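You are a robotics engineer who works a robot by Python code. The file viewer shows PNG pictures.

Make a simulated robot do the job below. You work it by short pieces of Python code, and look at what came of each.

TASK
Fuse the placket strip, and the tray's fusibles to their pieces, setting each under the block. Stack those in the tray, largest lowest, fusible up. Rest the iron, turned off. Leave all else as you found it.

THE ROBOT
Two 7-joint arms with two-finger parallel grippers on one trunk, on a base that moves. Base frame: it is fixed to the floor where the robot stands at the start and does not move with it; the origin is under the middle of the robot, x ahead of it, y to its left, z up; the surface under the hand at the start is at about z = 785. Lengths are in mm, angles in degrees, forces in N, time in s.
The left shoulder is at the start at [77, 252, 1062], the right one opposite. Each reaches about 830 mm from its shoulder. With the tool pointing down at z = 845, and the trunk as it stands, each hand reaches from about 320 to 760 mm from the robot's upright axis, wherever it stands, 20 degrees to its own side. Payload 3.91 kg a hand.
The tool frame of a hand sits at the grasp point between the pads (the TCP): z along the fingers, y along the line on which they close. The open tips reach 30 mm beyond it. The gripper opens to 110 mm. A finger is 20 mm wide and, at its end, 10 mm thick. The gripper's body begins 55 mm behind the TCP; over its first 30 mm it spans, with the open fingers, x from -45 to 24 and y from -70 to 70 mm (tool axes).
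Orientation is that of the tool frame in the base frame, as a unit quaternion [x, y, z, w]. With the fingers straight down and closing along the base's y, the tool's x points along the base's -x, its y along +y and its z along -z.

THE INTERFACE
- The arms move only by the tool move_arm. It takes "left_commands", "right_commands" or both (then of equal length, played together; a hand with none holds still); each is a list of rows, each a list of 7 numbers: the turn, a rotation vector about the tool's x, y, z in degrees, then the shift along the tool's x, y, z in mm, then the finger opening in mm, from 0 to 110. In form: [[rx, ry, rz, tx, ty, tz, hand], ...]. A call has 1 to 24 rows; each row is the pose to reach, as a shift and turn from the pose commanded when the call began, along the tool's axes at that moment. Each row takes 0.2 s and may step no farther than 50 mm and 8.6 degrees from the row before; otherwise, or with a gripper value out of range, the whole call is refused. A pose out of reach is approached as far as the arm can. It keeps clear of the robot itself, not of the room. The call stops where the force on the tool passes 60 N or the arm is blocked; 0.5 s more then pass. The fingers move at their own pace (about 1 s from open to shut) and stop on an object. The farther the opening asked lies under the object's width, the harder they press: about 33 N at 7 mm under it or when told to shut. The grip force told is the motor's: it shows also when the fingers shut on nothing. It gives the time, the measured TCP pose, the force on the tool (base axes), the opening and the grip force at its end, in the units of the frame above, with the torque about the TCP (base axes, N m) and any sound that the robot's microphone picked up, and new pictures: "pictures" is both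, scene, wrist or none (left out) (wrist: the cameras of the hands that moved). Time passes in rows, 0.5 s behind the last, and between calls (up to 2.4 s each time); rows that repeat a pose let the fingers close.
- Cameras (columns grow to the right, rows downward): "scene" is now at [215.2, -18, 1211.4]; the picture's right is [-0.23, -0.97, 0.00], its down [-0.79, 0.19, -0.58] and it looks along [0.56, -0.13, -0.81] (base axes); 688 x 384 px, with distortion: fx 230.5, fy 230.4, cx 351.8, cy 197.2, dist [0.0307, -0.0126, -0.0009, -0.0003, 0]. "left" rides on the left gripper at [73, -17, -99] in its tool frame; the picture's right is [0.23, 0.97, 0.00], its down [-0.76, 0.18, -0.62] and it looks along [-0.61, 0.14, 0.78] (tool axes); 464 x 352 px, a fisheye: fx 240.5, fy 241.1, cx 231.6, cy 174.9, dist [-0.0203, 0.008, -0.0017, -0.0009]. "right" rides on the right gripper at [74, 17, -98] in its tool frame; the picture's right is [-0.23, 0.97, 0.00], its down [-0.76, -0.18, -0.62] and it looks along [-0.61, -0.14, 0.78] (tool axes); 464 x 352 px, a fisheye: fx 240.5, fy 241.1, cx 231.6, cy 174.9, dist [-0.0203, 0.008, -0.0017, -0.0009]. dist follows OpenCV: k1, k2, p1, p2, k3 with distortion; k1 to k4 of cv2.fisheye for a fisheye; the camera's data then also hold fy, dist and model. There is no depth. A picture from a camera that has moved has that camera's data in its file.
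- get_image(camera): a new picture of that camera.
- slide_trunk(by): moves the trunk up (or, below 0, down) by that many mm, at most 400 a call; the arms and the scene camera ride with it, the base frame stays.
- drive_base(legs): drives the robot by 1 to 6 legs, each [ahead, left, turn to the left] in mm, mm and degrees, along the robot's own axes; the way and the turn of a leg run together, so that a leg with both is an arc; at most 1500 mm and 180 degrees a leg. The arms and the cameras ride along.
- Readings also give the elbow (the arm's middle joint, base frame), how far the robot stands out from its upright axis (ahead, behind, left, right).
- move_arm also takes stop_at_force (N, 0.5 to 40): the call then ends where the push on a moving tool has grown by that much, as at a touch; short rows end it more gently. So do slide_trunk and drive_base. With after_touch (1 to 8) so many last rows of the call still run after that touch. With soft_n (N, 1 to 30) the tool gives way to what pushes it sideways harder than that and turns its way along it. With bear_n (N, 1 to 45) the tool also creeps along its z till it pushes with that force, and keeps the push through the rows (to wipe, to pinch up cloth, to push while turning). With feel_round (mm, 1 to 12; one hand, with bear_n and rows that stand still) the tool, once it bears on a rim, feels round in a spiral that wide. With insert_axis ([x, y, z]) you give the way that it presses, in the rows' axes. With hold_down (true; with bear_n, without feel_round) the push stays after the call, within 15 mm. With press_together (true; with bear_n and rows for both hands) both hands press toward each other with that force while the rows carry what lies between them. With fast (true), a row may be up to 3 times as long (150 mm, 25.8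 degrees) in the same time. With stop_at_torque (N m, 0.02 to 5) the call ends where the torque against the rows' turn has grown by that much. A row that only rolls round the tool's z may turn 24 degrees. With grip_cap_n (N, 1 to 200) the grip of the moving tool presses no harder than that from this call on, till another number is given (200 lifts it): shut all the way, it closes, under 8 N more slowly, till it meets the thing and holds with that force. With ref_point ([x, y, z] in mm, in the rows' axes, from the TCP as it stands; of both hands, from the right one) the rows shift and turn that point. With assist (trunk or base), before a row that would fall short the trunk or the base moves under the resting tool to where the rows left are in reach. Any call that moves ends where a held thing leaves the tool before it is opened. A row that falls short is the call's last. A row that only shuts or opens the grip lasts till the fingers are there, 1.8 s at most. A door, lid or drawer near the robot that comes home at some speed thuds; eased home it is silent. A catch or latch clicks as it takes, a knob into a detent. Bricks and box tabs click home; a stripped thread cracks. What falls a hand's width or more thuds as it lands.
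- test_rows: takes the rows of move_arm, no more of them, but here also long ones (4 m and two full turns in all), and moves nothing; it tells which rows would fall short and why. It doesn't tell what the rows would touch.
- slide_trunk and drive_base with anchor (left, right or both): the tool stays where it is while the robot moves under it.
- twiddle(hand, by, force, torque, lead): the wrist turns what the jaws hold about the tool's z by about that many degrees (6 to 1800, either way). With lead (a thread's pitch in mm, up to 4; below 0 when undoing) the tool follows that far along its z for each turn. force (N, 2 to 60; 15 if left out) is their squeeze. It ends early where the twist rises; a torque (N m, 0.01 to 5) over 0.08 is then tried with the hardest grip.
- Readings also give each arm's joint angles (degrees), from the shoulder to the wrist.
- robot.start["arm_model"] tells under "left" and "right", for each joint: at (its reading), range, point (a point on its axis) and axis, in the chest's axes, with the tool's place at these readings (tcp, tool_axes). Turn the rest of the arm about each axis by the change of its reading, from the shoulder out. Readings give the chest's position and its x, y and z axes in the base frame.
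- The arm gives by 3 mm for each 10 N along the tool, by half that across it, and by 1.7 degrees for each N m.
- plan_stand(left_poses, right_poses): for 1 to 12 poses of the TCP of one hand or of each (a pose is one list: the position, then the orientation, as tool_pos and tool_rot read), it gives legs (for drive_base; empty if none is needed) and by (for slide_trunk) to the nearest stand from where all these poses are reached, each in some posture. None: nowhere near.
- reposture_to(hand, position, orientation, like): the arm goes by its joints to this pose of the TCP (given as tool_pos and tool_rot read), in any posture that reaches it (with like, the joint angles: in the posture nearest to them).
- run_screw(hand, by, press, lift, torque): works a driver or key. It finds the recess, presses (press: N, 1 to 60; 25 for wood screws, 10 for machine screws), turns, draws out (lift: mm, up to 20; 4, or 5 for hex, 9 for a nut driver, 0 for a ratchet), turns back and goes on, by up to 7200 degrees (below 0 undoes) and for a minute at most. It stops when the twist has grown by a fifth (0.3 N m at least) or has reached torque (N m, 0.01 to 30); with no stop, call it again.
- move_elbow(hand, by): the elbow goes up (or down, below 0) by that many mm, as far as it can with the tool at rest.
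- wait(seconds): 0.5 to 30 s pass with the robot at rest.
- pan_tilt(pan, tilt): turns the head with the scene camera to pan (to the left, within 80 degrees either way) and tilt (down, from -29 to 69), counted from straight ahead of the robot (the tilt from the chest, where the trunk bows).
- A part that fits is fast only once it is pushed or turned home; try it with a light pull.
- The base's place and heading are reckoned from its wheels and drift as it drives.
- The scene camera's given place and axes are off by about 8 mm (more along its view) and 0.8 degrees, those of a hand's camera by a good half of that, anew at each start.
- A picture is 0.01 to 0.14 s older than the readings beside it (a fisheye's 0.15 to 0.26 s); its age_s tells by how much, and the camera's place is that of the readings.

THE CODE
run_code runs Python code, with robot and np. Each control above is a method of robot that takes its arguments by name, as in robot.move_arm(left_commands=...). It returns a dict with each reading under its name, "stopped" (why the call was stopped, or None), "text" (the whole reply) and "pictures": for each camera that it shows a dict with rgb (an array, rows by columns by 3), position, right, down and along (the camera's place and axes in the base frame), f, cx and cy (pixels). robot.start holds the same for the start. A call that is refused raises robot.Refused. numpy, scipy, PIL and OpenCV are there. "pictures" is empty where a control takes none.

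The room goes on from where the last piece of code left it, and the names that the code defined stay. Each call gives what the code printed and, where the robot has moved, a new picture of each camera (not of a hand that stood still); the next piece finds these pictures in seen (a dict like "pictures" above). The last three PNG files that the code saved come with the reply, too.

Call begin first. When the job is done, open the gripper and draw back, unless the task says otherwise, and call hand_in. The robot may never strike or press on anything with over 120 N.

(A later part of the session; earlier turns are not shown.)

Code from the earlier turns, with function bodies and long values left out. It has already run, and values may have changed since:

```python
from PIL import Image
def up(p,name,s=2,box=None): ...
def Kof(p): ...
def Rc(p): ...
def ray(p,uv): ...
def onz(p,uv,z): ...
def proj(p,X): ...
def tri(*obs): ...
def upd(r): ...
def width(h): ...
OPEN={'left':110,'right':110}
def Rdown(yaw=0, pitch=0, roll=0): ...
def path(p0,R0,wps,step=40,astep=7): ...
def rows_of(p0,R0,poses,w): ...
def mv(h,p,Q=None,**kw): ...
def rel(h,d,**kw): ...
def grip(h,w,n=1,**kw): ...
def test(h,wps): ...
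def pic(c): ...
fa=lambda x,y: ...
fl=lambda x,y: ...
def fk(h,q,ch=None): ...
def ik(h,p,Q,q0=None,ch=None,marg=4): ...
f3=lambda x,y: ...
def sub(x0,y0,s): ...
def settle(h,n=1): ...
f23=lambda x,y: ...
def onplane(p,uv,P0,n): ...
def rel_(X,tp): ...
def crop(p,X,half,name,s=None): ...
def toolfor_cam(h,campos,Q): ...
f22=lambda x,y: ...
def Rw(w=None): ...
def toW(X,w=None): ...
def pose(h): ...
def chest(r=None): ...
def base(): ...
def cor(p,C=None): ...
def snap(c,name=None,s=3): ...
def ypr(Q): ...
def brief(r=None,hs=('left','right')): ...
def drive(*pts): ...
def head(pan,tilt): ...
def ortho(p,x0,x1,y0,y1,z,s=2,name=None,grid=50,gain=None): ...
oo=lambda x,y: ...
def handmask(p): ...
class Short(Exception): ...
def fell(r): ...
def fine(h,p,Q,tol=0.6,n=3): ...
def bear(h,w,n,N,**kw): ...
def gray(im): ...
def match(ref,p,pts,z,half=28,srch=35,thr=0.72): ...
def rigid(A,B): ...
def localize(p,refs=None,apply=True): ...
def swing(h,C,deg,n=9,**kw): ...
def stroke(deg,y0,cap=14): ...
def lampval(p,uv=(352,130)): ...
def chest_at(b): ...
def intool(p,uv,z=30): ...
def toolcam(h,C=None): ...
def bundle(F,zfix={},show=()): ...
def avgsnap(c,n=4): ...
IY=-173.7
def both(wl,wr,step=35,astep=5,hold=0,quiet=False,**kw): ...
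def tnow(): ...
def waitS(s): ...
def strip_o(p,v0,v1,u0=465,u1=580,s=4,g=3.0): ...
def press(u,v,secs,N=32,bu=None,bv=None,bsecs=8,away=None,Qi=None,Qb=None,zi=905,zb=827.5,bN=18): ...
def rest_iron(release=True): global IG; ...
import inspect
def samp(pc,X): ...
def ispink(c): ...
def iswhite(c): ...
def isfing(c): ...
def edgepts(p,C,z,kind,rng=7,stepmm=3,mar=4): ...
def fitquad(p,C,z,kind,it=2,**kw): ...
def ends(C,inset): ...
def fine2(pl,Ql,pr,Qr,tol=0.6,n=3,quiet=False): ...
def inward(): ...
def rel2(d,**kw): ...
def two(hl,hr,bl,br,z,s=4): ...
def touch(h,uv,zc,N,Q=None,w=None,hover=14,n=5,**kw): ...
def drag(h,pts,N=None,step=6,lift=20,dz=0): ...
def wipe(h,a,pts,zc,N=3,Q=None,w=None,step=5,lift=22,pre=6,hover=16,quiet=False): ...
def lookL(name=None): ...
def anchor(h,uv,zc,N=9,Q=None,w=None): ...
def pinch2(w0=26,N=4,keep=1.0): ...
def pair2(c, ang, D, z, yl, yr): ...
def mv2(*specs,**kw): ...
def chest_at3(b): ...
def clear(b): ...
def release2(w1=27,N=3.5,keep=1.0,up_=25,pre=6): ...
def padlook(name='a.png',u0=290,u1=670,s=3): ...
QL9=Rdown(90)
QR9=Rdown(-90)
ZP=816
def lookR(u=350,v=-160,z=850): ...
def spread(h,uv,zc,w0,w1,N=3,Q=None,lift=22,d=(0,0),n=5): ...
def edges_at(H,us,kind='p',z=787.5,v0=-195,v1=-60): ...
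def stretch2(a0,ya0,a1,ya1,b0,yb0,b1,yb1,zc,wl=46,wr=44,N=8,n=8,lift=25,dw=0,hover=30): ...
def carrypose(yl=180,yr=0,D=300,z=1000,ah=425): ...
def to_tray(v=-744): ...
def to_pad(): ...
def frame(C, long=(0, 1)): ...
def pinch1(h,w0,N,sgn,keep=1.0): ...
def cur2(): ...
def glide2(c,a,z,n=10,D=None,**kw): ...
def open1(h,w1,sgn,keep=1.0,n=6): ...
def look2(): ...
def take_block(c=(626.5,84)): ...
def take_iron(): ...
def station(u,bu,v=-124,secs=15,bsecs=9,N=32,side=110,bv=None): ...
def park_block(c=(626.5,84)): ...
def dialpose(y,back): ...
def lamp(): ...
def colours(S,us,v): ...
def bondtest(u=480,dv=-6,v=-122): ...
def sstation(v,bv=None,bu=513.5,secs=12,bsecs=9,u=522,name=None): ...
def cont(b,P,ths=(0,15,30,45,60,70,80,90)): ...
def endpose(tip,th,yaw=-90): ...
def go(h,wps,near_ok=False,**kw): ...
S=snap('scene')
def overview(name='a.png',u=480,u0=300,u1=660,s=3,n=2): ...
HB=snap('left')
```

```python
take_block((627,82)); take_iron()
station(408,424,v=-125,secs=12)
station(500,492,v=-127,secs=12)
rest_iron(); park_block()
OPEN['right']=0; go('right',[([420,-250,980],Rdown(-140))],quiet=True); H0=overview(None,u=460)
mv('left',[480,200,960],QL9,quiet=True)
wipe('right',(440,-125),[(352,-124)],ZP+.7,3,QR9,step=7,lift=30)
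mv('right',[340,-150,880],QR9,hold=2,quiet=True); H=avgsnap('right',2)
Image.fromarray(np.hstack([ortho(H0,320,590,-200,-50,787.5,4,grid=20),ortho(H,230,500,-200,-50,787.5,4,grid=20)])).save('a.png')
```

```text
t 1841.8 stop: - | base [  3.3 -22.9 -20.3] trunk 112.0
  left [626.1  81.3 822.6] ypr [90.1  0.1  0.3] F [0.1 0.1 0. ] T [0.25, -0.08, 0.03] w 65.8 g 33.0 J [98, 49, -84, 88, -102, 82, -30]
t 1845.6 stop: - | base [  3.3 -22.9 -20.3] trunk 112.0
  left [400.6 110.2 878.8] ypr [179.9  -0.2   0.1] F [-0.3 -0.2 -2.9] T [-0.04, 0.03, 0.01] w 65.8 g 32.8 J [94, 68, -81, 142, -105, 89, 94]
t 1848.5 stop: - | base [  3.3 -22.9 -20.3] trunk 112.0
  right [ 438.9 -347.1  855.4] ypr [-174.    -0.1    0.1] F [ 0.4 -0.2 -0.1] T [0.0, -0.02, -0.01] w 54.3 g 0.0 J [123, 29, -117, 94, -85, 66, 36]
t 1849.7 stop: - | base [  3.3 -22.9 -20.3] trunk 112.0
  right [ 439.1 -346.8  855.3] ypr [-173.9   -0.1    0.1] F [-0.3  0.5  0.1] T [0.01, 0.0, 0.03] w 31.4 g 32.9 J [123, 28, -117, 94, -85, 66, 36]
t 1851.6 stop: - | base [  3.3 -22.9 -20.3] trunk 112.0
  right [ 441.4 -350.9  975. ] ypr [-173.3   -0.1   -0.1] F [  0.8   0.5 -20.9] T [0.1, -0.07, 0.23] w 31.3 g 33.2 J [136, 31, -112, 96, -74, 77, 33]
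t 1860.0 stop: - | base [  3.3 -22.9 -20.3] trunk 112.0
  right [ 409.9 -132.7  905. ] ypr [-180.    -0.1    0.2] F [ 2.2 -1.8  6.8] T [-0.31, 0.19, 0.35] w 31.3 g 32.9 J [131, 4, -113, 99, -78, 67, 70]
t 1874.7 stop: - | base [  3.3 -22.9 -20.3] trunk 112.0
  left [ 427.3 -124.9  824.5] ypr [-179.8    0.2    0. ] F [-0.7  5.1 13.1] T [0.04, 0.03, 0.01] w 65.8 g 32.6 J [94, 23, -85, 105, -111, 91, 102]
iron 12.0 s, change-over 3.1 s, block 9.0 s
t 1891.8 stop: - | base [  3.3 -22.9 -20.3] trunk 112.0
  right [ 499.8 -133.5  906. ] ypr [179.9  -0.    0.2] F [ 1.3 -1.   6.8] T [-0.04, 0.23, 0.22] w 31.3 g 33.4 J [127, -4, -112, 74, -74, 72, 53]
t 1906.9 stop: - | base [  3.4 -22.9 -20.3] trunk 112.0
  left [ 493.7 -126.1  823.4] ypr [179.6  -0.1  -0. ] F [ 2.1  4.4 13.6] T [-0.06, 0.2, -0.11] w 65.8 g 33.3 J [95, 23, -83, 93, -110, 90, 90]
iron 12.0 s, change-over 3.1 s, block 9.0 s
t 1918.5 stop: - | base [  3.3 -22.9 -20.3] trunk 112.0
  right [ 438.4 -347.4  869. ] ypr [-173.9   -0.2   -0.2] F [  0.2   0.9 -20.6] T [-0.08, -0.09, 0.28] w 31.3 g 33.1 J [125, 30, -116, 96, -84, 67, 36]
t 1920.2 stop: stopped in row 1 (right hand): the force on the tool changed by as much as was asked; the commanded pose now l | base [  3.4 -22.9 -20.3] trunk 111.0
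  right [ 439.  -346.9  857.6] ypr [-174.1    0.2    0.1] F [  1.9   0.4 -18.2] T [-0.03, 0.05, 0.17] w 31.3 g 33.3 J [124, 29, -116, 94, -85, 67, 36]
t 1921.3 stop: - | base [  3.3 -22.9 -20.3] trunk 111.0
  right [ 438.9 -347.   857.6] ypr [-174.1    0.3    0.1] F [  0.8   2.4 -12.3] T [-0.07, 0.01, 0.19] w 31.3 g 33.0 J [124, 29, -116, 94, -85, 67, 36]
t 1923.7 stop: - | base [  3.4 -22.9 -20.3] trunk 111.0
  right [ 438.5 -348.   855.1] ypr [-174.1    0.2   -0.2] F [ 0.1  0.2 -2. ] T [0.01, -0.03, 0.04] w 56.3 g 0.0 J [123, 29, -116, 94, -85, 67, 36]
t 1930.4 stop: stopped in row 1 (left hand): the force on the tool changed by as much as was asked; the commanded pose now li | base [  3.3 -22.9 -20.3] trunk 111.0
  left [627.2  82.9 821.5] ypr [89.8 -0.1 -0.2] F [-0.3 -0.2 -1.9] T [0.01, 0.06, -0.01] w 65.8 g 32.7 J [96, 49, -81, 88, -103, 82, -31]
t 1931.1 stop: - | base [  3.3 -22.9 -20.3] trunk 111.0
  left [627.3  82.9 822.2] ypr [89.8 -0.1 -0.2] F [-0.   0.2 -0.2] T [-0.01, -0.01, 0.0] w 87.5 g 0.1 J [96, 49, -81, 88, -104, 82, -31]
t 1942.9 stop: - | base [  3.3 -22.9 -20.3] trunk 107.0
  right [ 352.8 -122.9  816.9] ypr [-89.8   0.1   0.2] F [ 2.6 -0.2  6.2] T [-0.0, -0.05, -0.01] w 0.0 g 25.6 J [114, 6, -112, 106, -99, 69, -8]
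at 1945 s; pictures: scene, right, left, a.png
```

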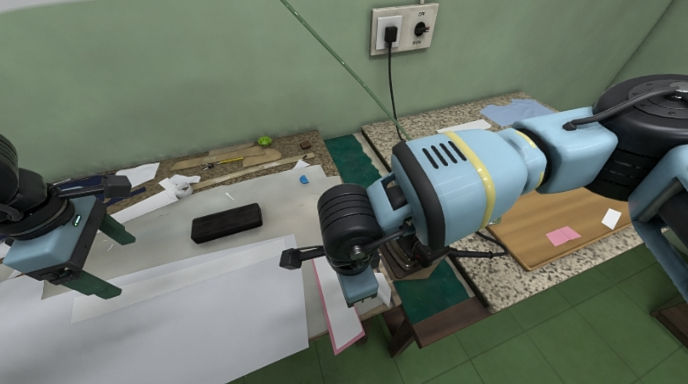

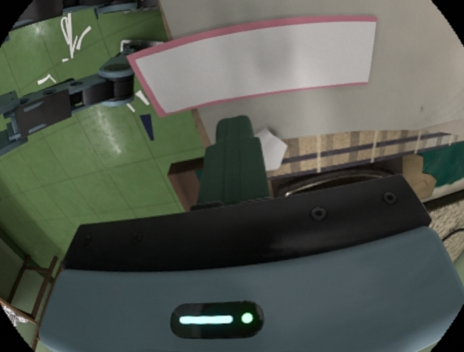

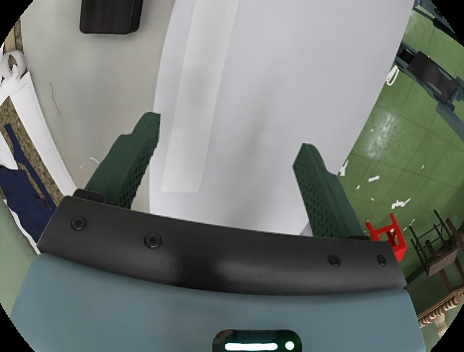

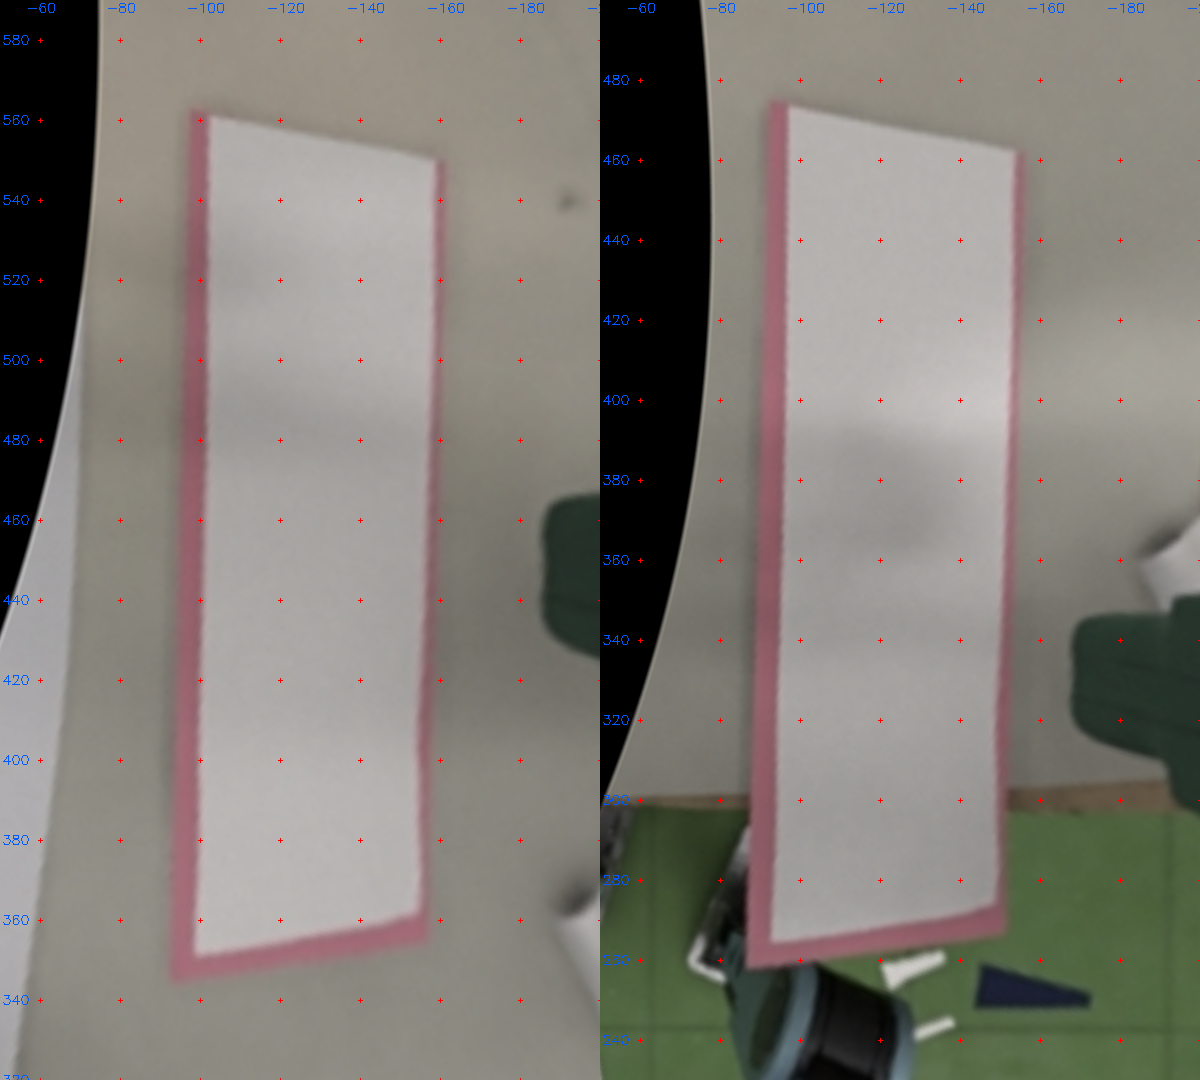

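```python
def end_pick(v,L,tipu=288):
    OPEN['right']=44; OPEN['left']=40
    both([([400,200,1000],QL9)],[([400,-300,1000],QR9)],quiet=True)
    drive((-110,-10,-20),(-200,-40,0),(-300,-130,0)); S=snap('scene'); localize(S); print(base())
    go('right',[([200,-200,950],Rdown(-90,0,20)),endpose((245,v,850),45),endpose((250,v,817),60)],hold=1,quiet=True)
    H=snap('right'); up(H,'b.png',2)
    r=go('right',[endpose((tipu-38,v,795),60),endpose((tipu,v,792),60)],step=10,hold=1,stop_at_force=5); assert not r['stopped']
    go('right',[endpose((tipu,v,794),60)],w=20,hold=1,quiet=True)
    grip('right',0,3); assert width('right')>0.7
    go('right',[endpose((295,v,850),58),endpose((320,v-8,850+L*.35),50),endpose((320,v-20,820+L),40),endpose((280,v-40,850+L),36)],step=22,astep=4,hold=1,quiet=True)
    go('right',[endpose((130,-200,max(850+L,1000)),25)],step=20,astep=4,quiet=True)
    go('right',[endpose((130,-230,max(850+L,1000)),22,-45),endpose((120,-230,max(850+L,1000)),22,0)],step=20,astep=5,hold=1)
end_pick(-119.5,190)
mv('left',[40,230,1000],QL9,quiet=True)
drive((-300,-680,0),(-112,-680,0)); S=snap('scene','a.png',2); localize(S); print(base(),pose('right')[0])
```

```text
t 1946.6 stop: - | base [  3.4 -22.9 -20.3] trunk 107.0
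  left [403.1 198.3 998.8] ypr [90.2 -0.   0. ] F [-0.1  0.2  0.1] T [-0.02, 0.02, 0.01] w 40.6 g 0.1 J [102, 88, -65, 144, -81, 97, -13]
  right [ 400.1 -300.2 1000.8] ypr [-89.9  -0.2  -0.2] F [ 0.2  0.  -0.9] T [0.01, 0.0, 0.04] w 43.7 g 0.0 J [132, 32, -101, 106, -78, 84, -38]
  * left hand out of reach, approached as far as the arm can row 6 (row 6: joint 4 at its end (1 is at the shoulder); short by 5.0 mm and 0.0 degrees)
Traceback (most recent call last):
  File "code166", line 13, in <module>
    end_pick(-119.5,190)
    ~~~~~~~~^^^^^^^^^^^^
  File "code166", line 3, in end_pick
    both([([400,200,1000],QL9)],[([400,-300,1000],QR9)],quiet=True)
    ~~~~^^^^^^^^^^^^^^^^^^^^^^^^^^^^^^^^^^^^^^^^^^^^^^^^^^^^^^^^^^^
  File "code61", line 17, in both
    if 'stop_at_force' not in kw or fell(r): raise Short(str(r['stopped'])+str(fell(r)))
                                             ^^^^^^^^^^^^^^^^^^^^^^^^^^^^^^^^^^^^^^^^^^^
Short: None['left hand out of reach, approached as far as the arm can: row 6 (row 6: joint 4 at its end (1 is at the shoulder); short by 5.0 mm and 0.0 degrees)']
at 1947 s; pictures: scene, right, left
```

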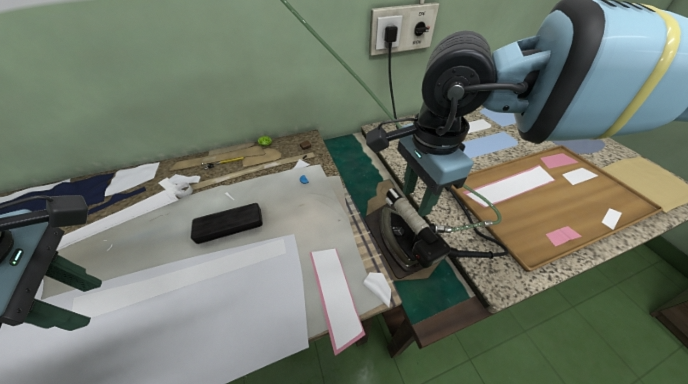

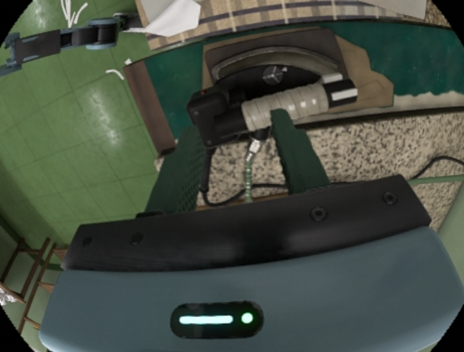

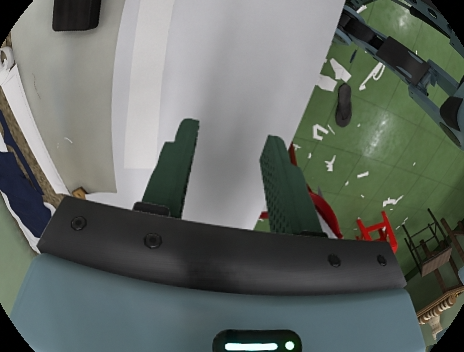

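```python
src=inspect.getsource(end_pick).replace('[400,200,1000]','[445,175,1000]'); exec(src)
end_pick(-119.5,190)
mv('left',[60,210,1000],QL9,quiet=True)
drive((-300,-680,0),(-112,-680,0)); S=snap('scene','a.png',2); localize(S); print(base(),pose('right')[0])
```

```text
t 1951.5 stop: - | base [-301.  -126.6    0.2] trunk 107.0
  left [  40.8  211.6 1003.2] ypr [111.1   0.1  -0.5] F [-1.   0.3  0.3] T [0.02, -0.01, 0.05] w 40.6 g 0.0 J [102, 80, -65, 136, -84, 100, -13]
  right [ 168.7 -249.8  998.2] ypr [-69.    0.    0.3] F [-0.7 -0.8  0.1] T [-0.0, -0.05, 0.02] w 43.7 g 0.0 J [132, 32, -101, 107, -79, 83, -38]
localize: 62/78, rms 1.7, turn -0.46, shift [ 2.3 -5.7] at [ 548.8 -167.3]
[-298.3 -125.6   -0.3]
t 1957.6 stop: - | base [-298.3 -125.6   -0.3] trunk 107.0
  right [ 262.9 -118.4  805.5] ypr [-90.1   0.1  59.9] F [-0.1  0.5 -1.1] T [0.02, 0.0, 0.05] w 43.7 g 0.0 J [110, 1, -127, 92, -161, 77, 35]
t 1959.5 stop: - | base [-298.3 -125.6   -0.3] trunk 107.0
  right [ 262.3 -120.1  810.4] ypr [-90.2   0.1  60.4] F [0.1 0.1 0.3] T [0.01, 0.03, 0.0] w 1.5 g 33.3 J [110, 1, -127, 92, -162, 78, 35]
t 1969.8 stop: - | base [-298.3 -125.6   -0.3] trunk 107.0
  right [ 120.6 -240.6 1067. ] ypr [-0.2 -0.2 22.3] F [ 0.6 -0.5 -0.5] T [0.01, 0.02, -0.05] w 1.5 g 33.5 J [130, 46, -89, 119, -69, 74, -107]
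t 1977.8 stop: - | base [-101.7 -676.9    1.2] trunk 106.0
  left [ 245.8 -329.9 1001.3] ypr [91.5  0.  -0.2] F [-0.2 -0.3  0.4] T [0.03, 0.03, -0.02] w 40.6 g 0.0 J [101, 78, -64, 133, -85, 100, -35]
  right [ 319.4 -779.1 1067.5] ypr [ 1.4 -0.2 22.3] F [ 0.3 -0.5 -0.2] T [-0.0, 0.02, -0.01] w 1.5 g 32.7 J [130, 46, -89, 119, -69, 74, -106]
localize: 70/86, rms 1.7, turn -0.80, shift [ 0.3 -7.1] at [ 583.8 -384.1]
[-105.5 -674.3    0.4] [ 314.2 -782.5 1067.5]
at 1978 s; pictures: scene, right, left, b.png, a.png
```

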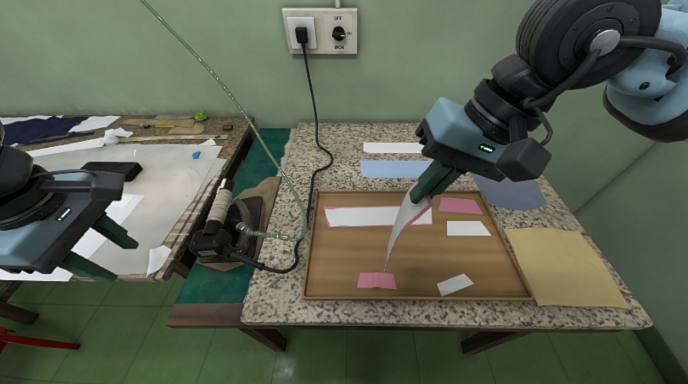

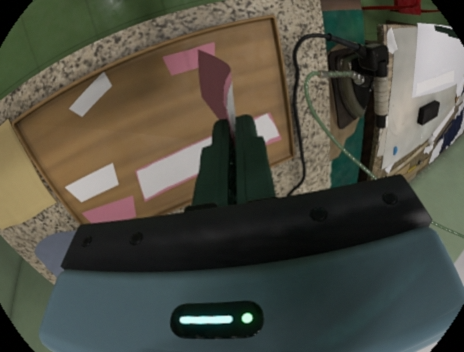

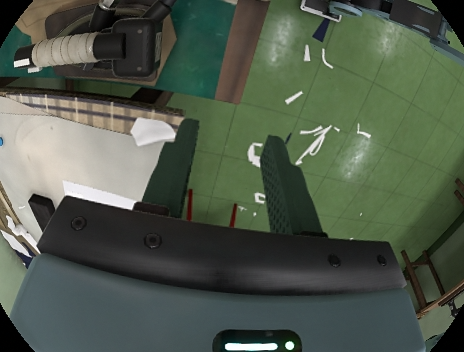

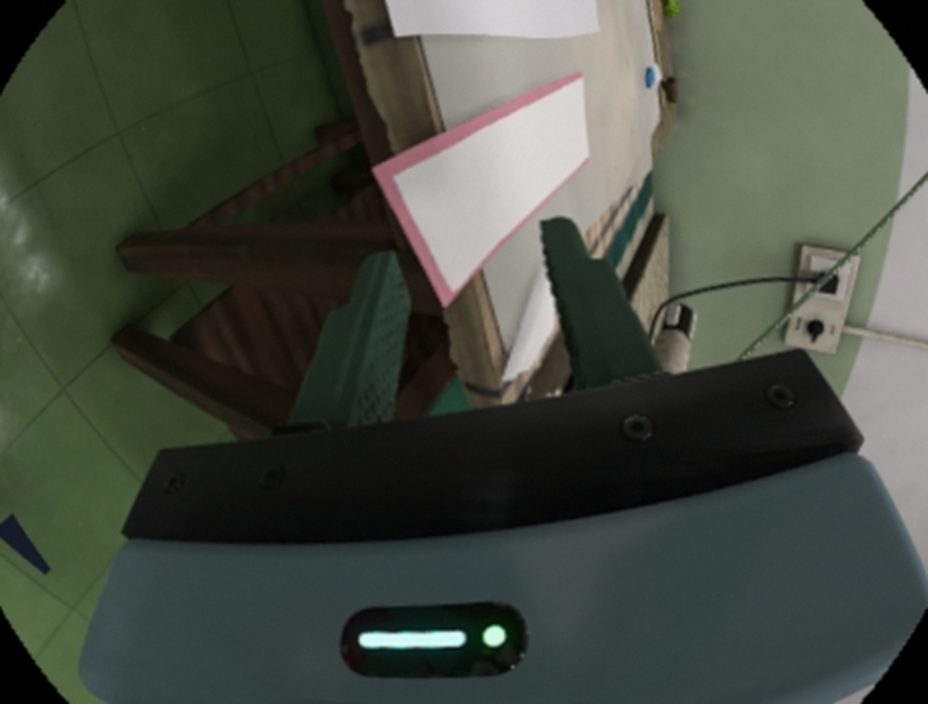

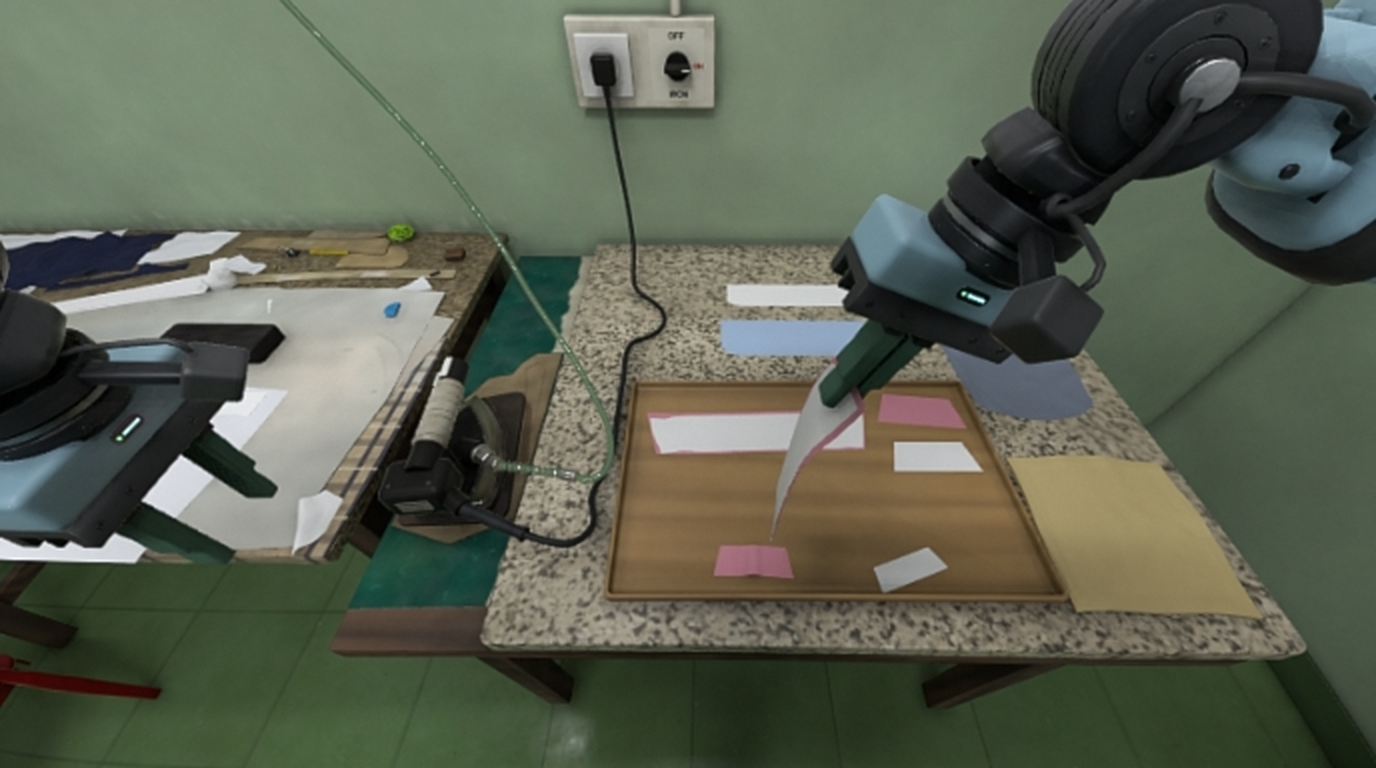

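```python
def su(v): return 492.5-(v+752)*0.04
def drape(L,ve,zf,yaw=2,thf=43):
    pts=[(L+25,14,22),(L+2,14,22),(L-15,42,26),(0.66*L,0.34*L+22,32),(0.38*L,0.62*L+17,38),(40,L-24,41),(20,L-7,thf)]
    wps=[endpose((su(ve-d),ve-d,zf+h),th,yaw) for h,d,th in pts]
    test('right',wps)
    go('right',wps[:1],step=18,astep=4,hold=4,quiet=True)
    go('right',wps[1:],step=12,astep=3,hold=2)
drape(182,-646,762.5)
S=snap('scene'); ortho(S,400,600,-1080,-560,762,2.4,'a.png'); up(snap('right'),'c.png',2)
```

```text
every row is in reach
t 1987.5 stop: - | base [-105.1 -674.3    0.4] trunk 106.0
  right [ 496.7 -842.1  802.7] ypr [ 2.1 -0.1 43. ] F [ 0.1  0.2 -0.3] T [-0.0, 0.04, 0.02] w 1.5 g 33.5 J [92, 34, -82, 61, -61, 62, -171]
at 1988 s; pictures: scene, right, a.png, c.png
```

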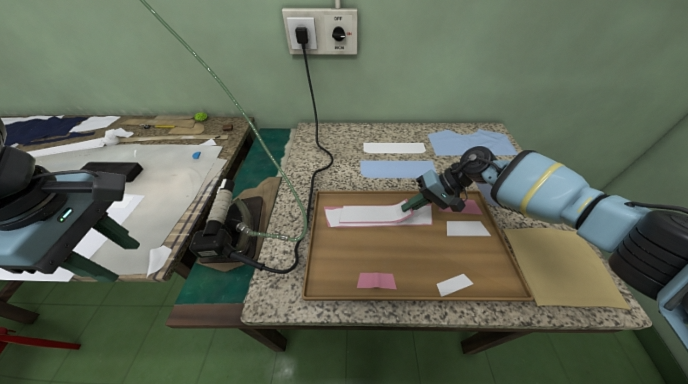

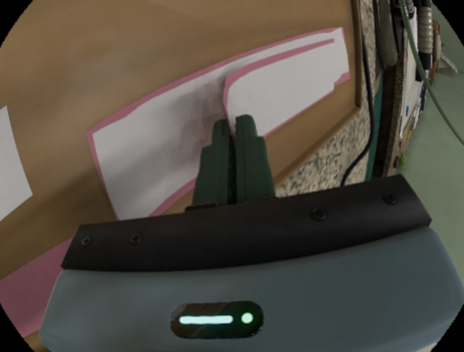

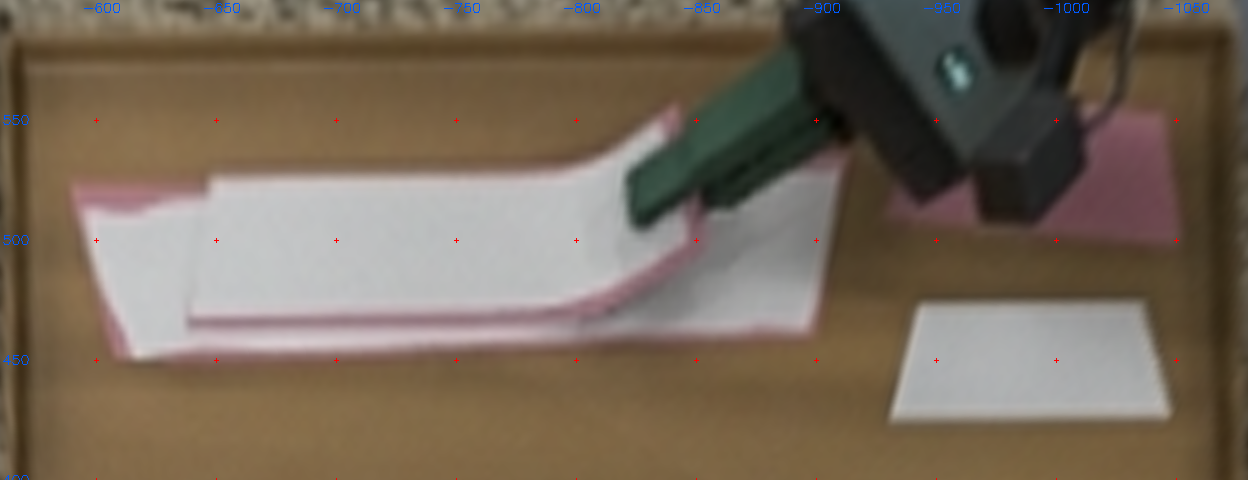

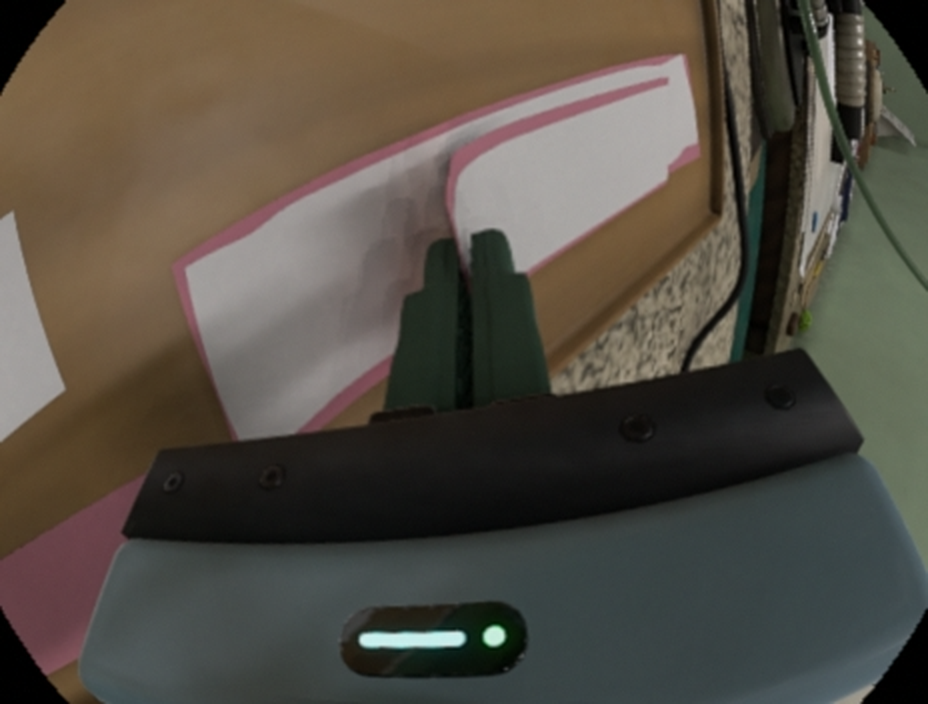

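```python
import inspect
print(pose('right'),pose('left'),base())
```

```text
(array([ 496.7, -842.1,  802.7]), Rotation.from_matrix(array([[-1. , -0. , -0. ],
                            [-0. ,  0.7,  0.7],
                            [ 0. ,  0.7, -0.7]]))) (array([ 246.5, -332.2, 1001.6]), Rotation.from_matrix(array([[ 0., -1.,  0.],
                            [-1., -0.,  0.],
                            [-0., -0., -1.]]))) [-105.1 -674.3    0.4]
at 1988 s; pictures: none, as the robot has not moved
```

```python
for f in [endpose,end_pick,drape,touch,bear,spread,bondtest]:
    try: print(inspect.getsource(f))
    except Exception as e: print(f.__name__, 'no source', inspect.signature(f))
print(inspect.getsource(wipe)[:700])
grip('right',12,2)
go('right',[endpose((496,-850,792),41,2),endpose((496,-866,822),36,2),endpose((460,-870,900),10,0)],step=10,astep=4)
go('right',[([430,-780,930],Rdown(0))],hold=2)
H=avgsnap('right',2); S=snap('scene')
Image.fromarray(np.hstack([ortho(H,250,590,-1080,-560,762,1.6,grid=50)])).save('a.png')
ortho(S,250,590,-1080,-560,762,1.6,'b.png',grid=50);
```

```text
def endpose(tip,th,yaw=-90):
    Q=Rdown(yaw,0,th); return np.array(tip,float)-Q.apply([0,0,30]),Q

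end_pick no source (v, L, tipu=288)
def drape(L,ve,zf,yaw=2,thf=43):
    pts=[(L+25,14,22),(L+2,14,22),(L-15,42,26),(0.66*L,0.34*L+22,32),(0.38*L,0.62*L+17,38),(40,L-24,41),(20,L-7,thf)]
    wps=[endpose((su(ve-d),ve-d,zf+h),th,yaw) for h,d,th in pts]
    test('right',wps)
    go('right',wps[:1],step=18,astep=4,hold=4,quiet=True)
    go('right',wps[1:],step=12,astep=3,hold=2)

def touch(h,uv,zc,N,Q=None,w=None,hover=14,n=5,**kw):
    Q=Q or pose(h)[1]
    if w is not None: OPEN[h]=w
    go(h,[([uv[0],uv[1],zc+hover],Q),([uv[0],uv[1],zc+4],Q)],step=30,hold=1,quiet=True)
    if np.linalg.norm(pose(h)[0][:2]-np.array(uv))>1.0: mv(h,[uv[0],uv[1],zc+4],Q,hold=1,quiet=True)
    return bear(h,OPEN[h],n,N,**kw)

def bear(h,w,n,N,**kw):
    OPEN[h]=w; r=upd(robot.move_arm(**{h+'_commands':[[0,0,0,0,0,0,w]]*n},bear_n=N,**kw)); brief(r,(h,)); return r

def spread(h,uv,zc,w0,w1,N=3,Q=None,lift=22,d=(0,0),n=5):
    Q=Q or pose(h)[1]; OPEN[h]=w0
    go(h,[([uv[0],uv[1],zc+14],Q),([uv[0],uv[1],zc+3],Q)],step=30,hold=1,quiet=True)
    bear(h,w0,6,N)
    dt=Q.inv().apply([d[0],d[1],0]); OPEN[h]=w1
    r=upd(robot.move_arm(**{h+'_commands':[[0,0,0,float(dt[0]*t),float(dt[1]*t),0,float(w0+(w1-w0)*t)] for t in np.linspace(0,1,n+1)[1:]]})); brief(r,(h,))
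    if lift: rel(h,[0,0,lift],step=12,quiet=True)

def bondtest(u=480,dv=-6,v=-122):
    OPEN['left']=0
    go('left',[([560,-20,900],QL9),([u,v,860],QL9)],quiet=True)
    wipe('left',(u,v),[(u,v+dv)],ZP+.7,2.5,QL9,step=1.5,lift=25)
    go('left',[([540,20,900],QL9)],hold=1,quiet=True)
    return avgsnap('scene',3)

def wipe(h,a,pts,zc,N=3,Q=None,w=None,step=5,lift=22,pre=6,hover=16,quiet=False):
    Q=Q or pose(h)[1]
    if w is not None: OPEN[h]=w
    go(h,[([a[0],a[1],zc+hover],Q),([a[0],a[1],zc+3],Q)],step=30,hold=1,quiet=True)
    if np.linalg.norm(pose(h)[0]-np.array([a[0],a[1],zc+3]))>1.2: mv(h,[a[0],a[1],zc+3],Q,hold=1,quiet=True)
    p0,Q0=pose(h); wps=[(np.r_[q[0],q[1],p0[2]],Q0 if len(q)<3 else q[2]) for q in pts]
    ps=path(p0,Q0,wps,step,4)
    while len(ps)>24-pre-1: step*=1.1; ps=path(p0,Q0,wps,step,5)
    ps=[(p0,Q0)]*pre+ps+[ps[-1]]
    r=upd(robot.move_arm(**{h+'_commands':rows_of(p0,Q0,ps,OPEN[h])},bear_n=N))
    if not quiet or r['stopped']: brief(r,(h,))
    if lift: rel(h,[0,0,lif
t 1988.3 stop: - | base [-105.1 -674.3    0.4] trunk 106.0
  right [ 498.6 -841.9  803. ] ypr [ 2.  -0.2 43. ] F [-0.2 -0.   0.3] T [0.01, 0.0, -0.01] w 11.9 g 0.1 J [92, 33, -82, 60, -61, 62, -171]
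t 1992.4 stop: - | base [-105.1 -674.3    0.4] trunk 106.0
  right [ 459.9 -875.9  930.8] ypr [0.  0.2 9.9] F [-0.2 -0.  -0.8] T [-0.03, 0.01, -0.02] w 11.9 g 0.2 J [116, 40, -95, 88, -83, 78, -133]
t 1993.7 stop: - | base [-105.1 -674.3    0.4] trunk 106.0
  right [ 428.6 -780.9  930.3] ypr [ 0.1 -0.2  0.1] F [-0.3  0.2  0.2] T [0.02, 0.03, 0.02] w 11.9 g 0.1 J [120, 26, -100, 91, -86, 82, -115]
at 1994 s; pictures: scene, right, a.png, b.png
```

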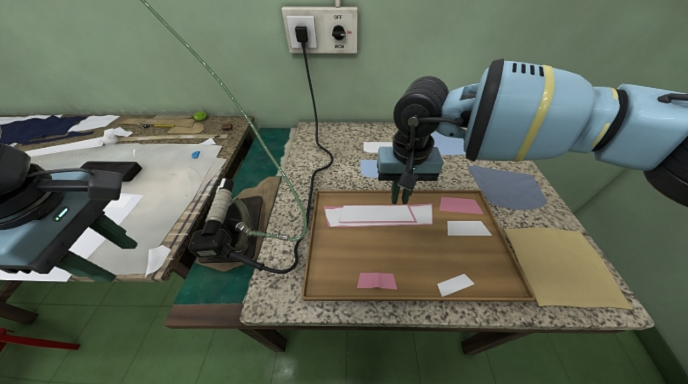

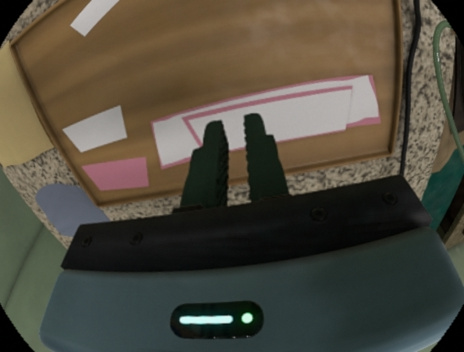

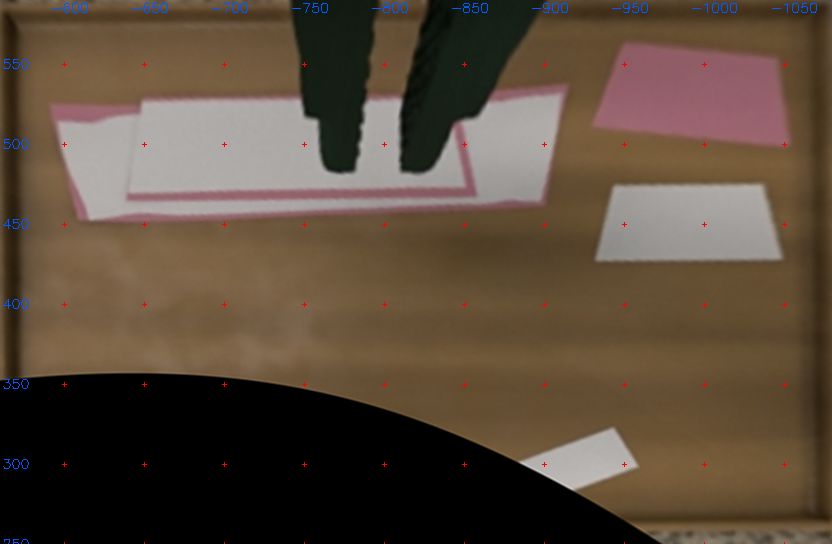

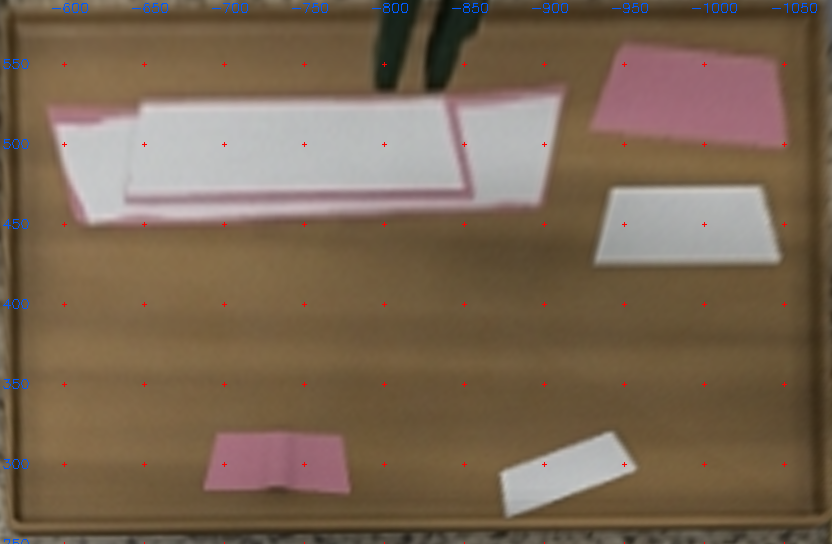

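```python
OPEN['right']=0
wipe('right',(499,-735),[(494,-736)],793.5,2.2,Rdown(0),w=0,step=1.2,lift=25)
go('right',[([400,-860,930],Rdown(0))],hold=2,quiet=True)
H=avgsnap('right',2); S=avgsnap('scene',2)
ortho(H,420,590,-1080,-560,763,2.4,'a.png',grid=50)
ortho(S,420,590,-1080,-560,763,2.4,'b.png',grid=50);
```

```text
t 1998.6 stop: - | base [-105.1 -674.3    0.4] trunk 106.0
  right [ 494.7 -734.5  791.8] ypr [-0.1  0.1  0.1] F [0.3 0.1 3. ] T [-0.0, 0.01, -0.01] w 0.0 g 26.0 J [105, 8, -102, 58, -92, 73, -129]
at 2001 s; pictures: scene, right, a.png, b.png
```

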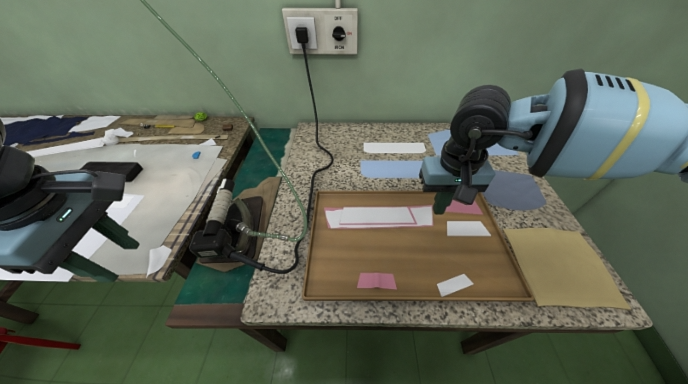

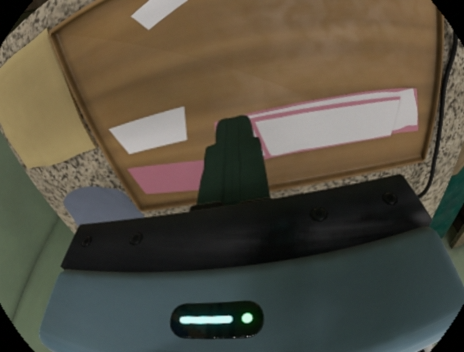

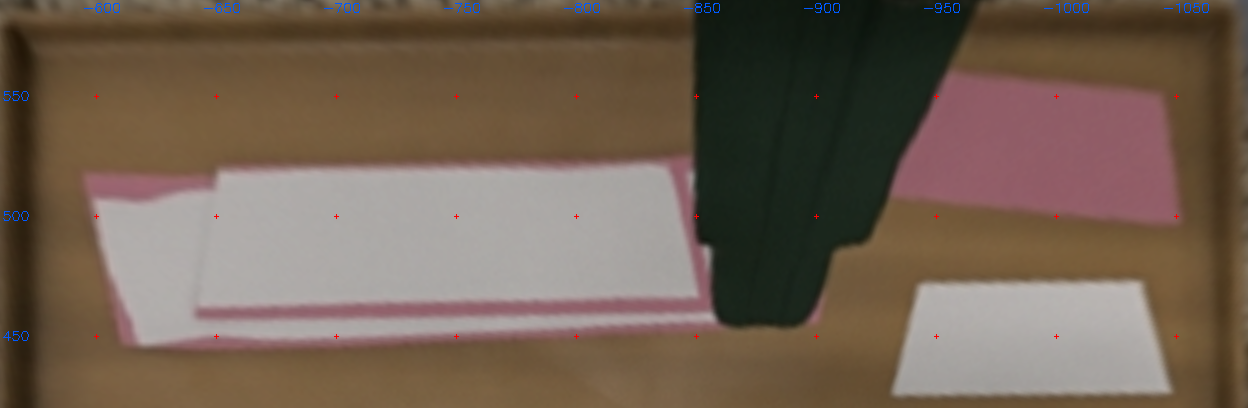

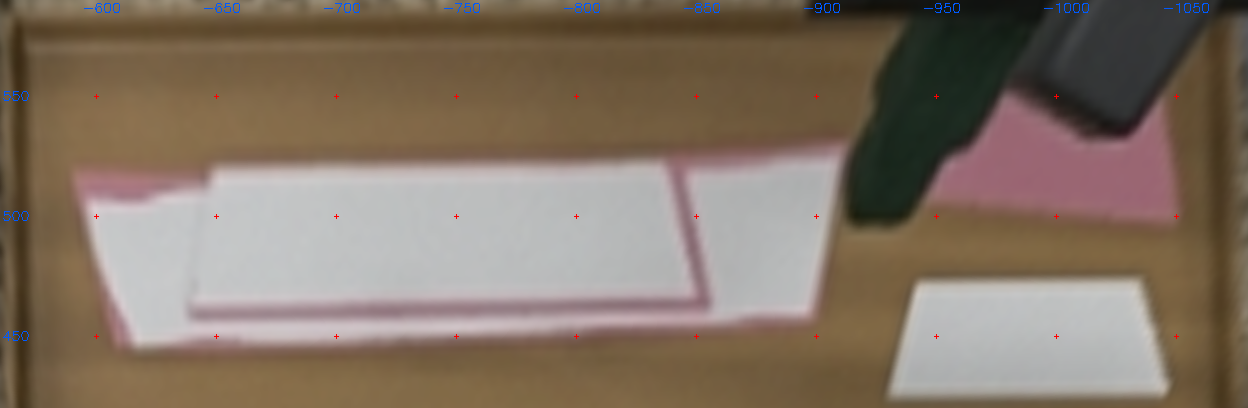

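```python
go('right',[([400,-900,960],Rdown(0))],quiet=True)
drive((-112,-790,0)); p=snap('scene'); localize(p); print(base())
go('right',[([440,-990,900],Rdown(0))],hold=2,quiet=True)
OPEN['right']=28
go('right',[([560,-1000,905],Rdown(0))],hold=2)
H=avgsnap('right',2)
ortho(H,400,590,-1080,-880,762,4,'a.png',grid=20)
C3,n=fitquad(H,[(563,-949),(553,-1043),(498,-1052),(511,-930)],762,'p'); print(C3,n)
print(pose('left'))
```

```text
t 2004.1 stop: - | base [-112.6 -791.5    0.3] trunk 105.0
  left [ 241.4 -451.4  999.9] ypr [90.4  0.  -0.2] F [ 0.4  0.4 -0.2] T [0.03, 0.0, 0.03] w 40.6 g 0.1 J [102, 78, -65, 133, -85, 100, -35]
  right [  387.8 -1020.7   960.1] ypr [-0.3 -0.   0. ] F [-0.5  0.2  0.1] T [-0.01, 0.02, 0.0] w 0.0 g 25.8 J [123, 46, -98, 104, -86, 86, -122]
localize: 57/86, rms 1.4, turn -0.07, shift [1.1 0.8] at [ 604.2 -532.3]
[-111.8 -789.9    0.3]
t 2007.0 stop: - | base [-111.8 -790.1    0.3] trunk 105.0
  right [  560.  -1000.9   905.6] ypr [-0. -0.  0.] F [ 0.3 -0.3 -0.1] T [-0.01, -0.01, 0.01] w 28.3 g 0.0 J [114, 18, -96, 45, -87, 83, -152]
[[  565.4  -949.2]
 [  555.7 -1045.7]
 [  499.8 -1053.6]
 [  512.4  -929.8]] [30, 17, 39, 17]
(array([ 242.7, -449.9,  999.7]), Rotation.from_matrix(array([[ 0., -1.,  0.],
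                            [-1., -0.,  0.],
                            [-0., -0., -1.]])))
at 2007 s; pictures: scene, right, left, a.png
```

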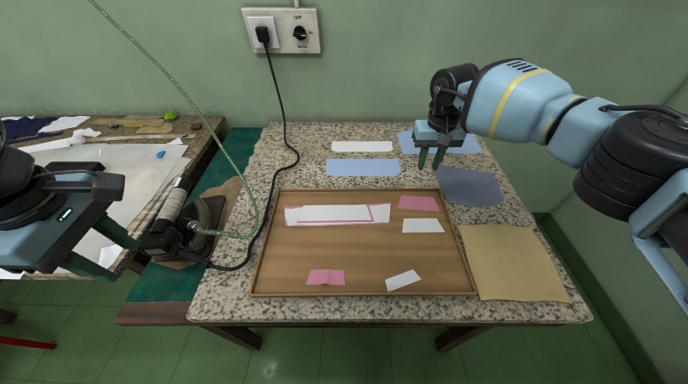

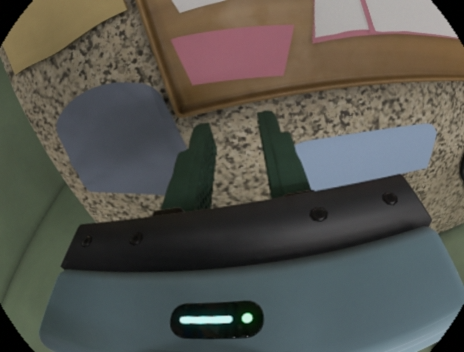

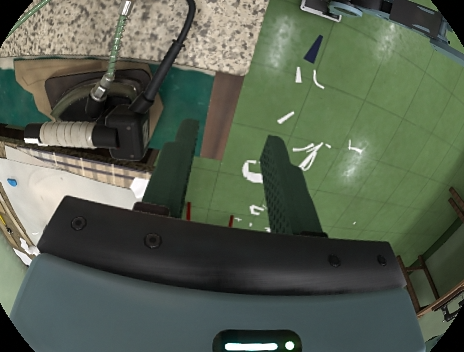

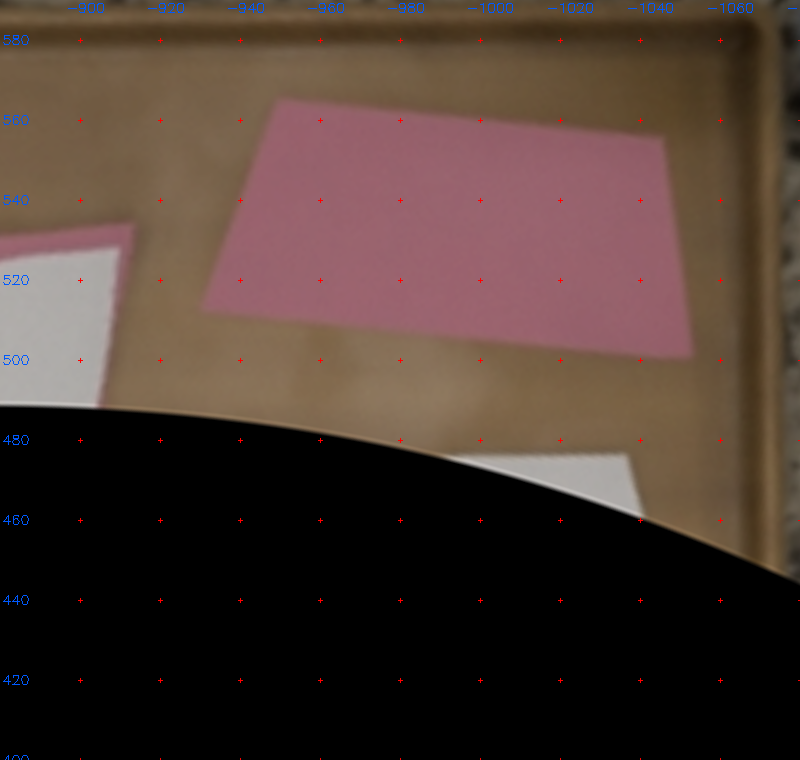

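```python
Q=Rdown(-5.8)
go('right',[([530.7,-1020.5,840],Q),([530.7,-1020.5,805],Q)],hold=1,quiet=True)
fine('right',[530.7,-1020.5,795],Q,tol=1,n=2)
w=pinch1('right',28,4.5,+1); print(w)
p0=pose('right')[0]
go('right',[(p0+[1,6,25],Q),(p0+[4,35,75],Q),(p0+[4,40,150],Q)],step=14,hold=2)
H=snap('right'); S=snap('scene')
ortho(S,250,590,-1080,-560,762,1.6,'b.png',grid=50);
```

```text
t 2009.7 stop: - | base [-111.8 -790.1    0.3] trunk 105.0
  right [  529.9 -1021.3   795.2] ypr [-6.  -0.1 -0.1] F [ 0.4 -0.4 -0.2] T [0.04, 0.02, -0.01] w 28.3 g 0.1 J [104, 22, -99, 50, -90, 73, -144]
t 2011.3 stop: - | base [-111.8 -790.1    0.3] trunk 105.0
  right [  530.  -1021.5   791.4] ypr [-6.  -0.1 -0.1] F [-0.3 -0.3  2.8] T [0.04, 0.01, 0.01] w 28.3 g 0.2 J [104, 22, -98, 50, -90, 73, -145]
t 2013.0 stop: - | base [-111.8 -790.1    0.3] trunk 105.0
  right [  531.3 -1008.4   792. ] ypr [-6.3  0.1 -0.1] F [-0.3 -1.1  4.1] T [0.02, -0.01, -0.01] w 1.9 g 5.5 J [104, 20, -98, 49, -91, 73, -144]
1.9
t 2016.1 stop: - | base [-111.8 -790.1    0.3] trunk 105.0
  right [ 534.8 -967.6  938.8] ypr [-5.6 -0.1  0.1] F [-0.   0.2  0.1] T [0.03, -0.04, -0.02] w 1.9 g 5.8 J [116, 20, -95, 57, -87, 86, -138]
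at 2016 s; pictures: scene, right, b.png
```

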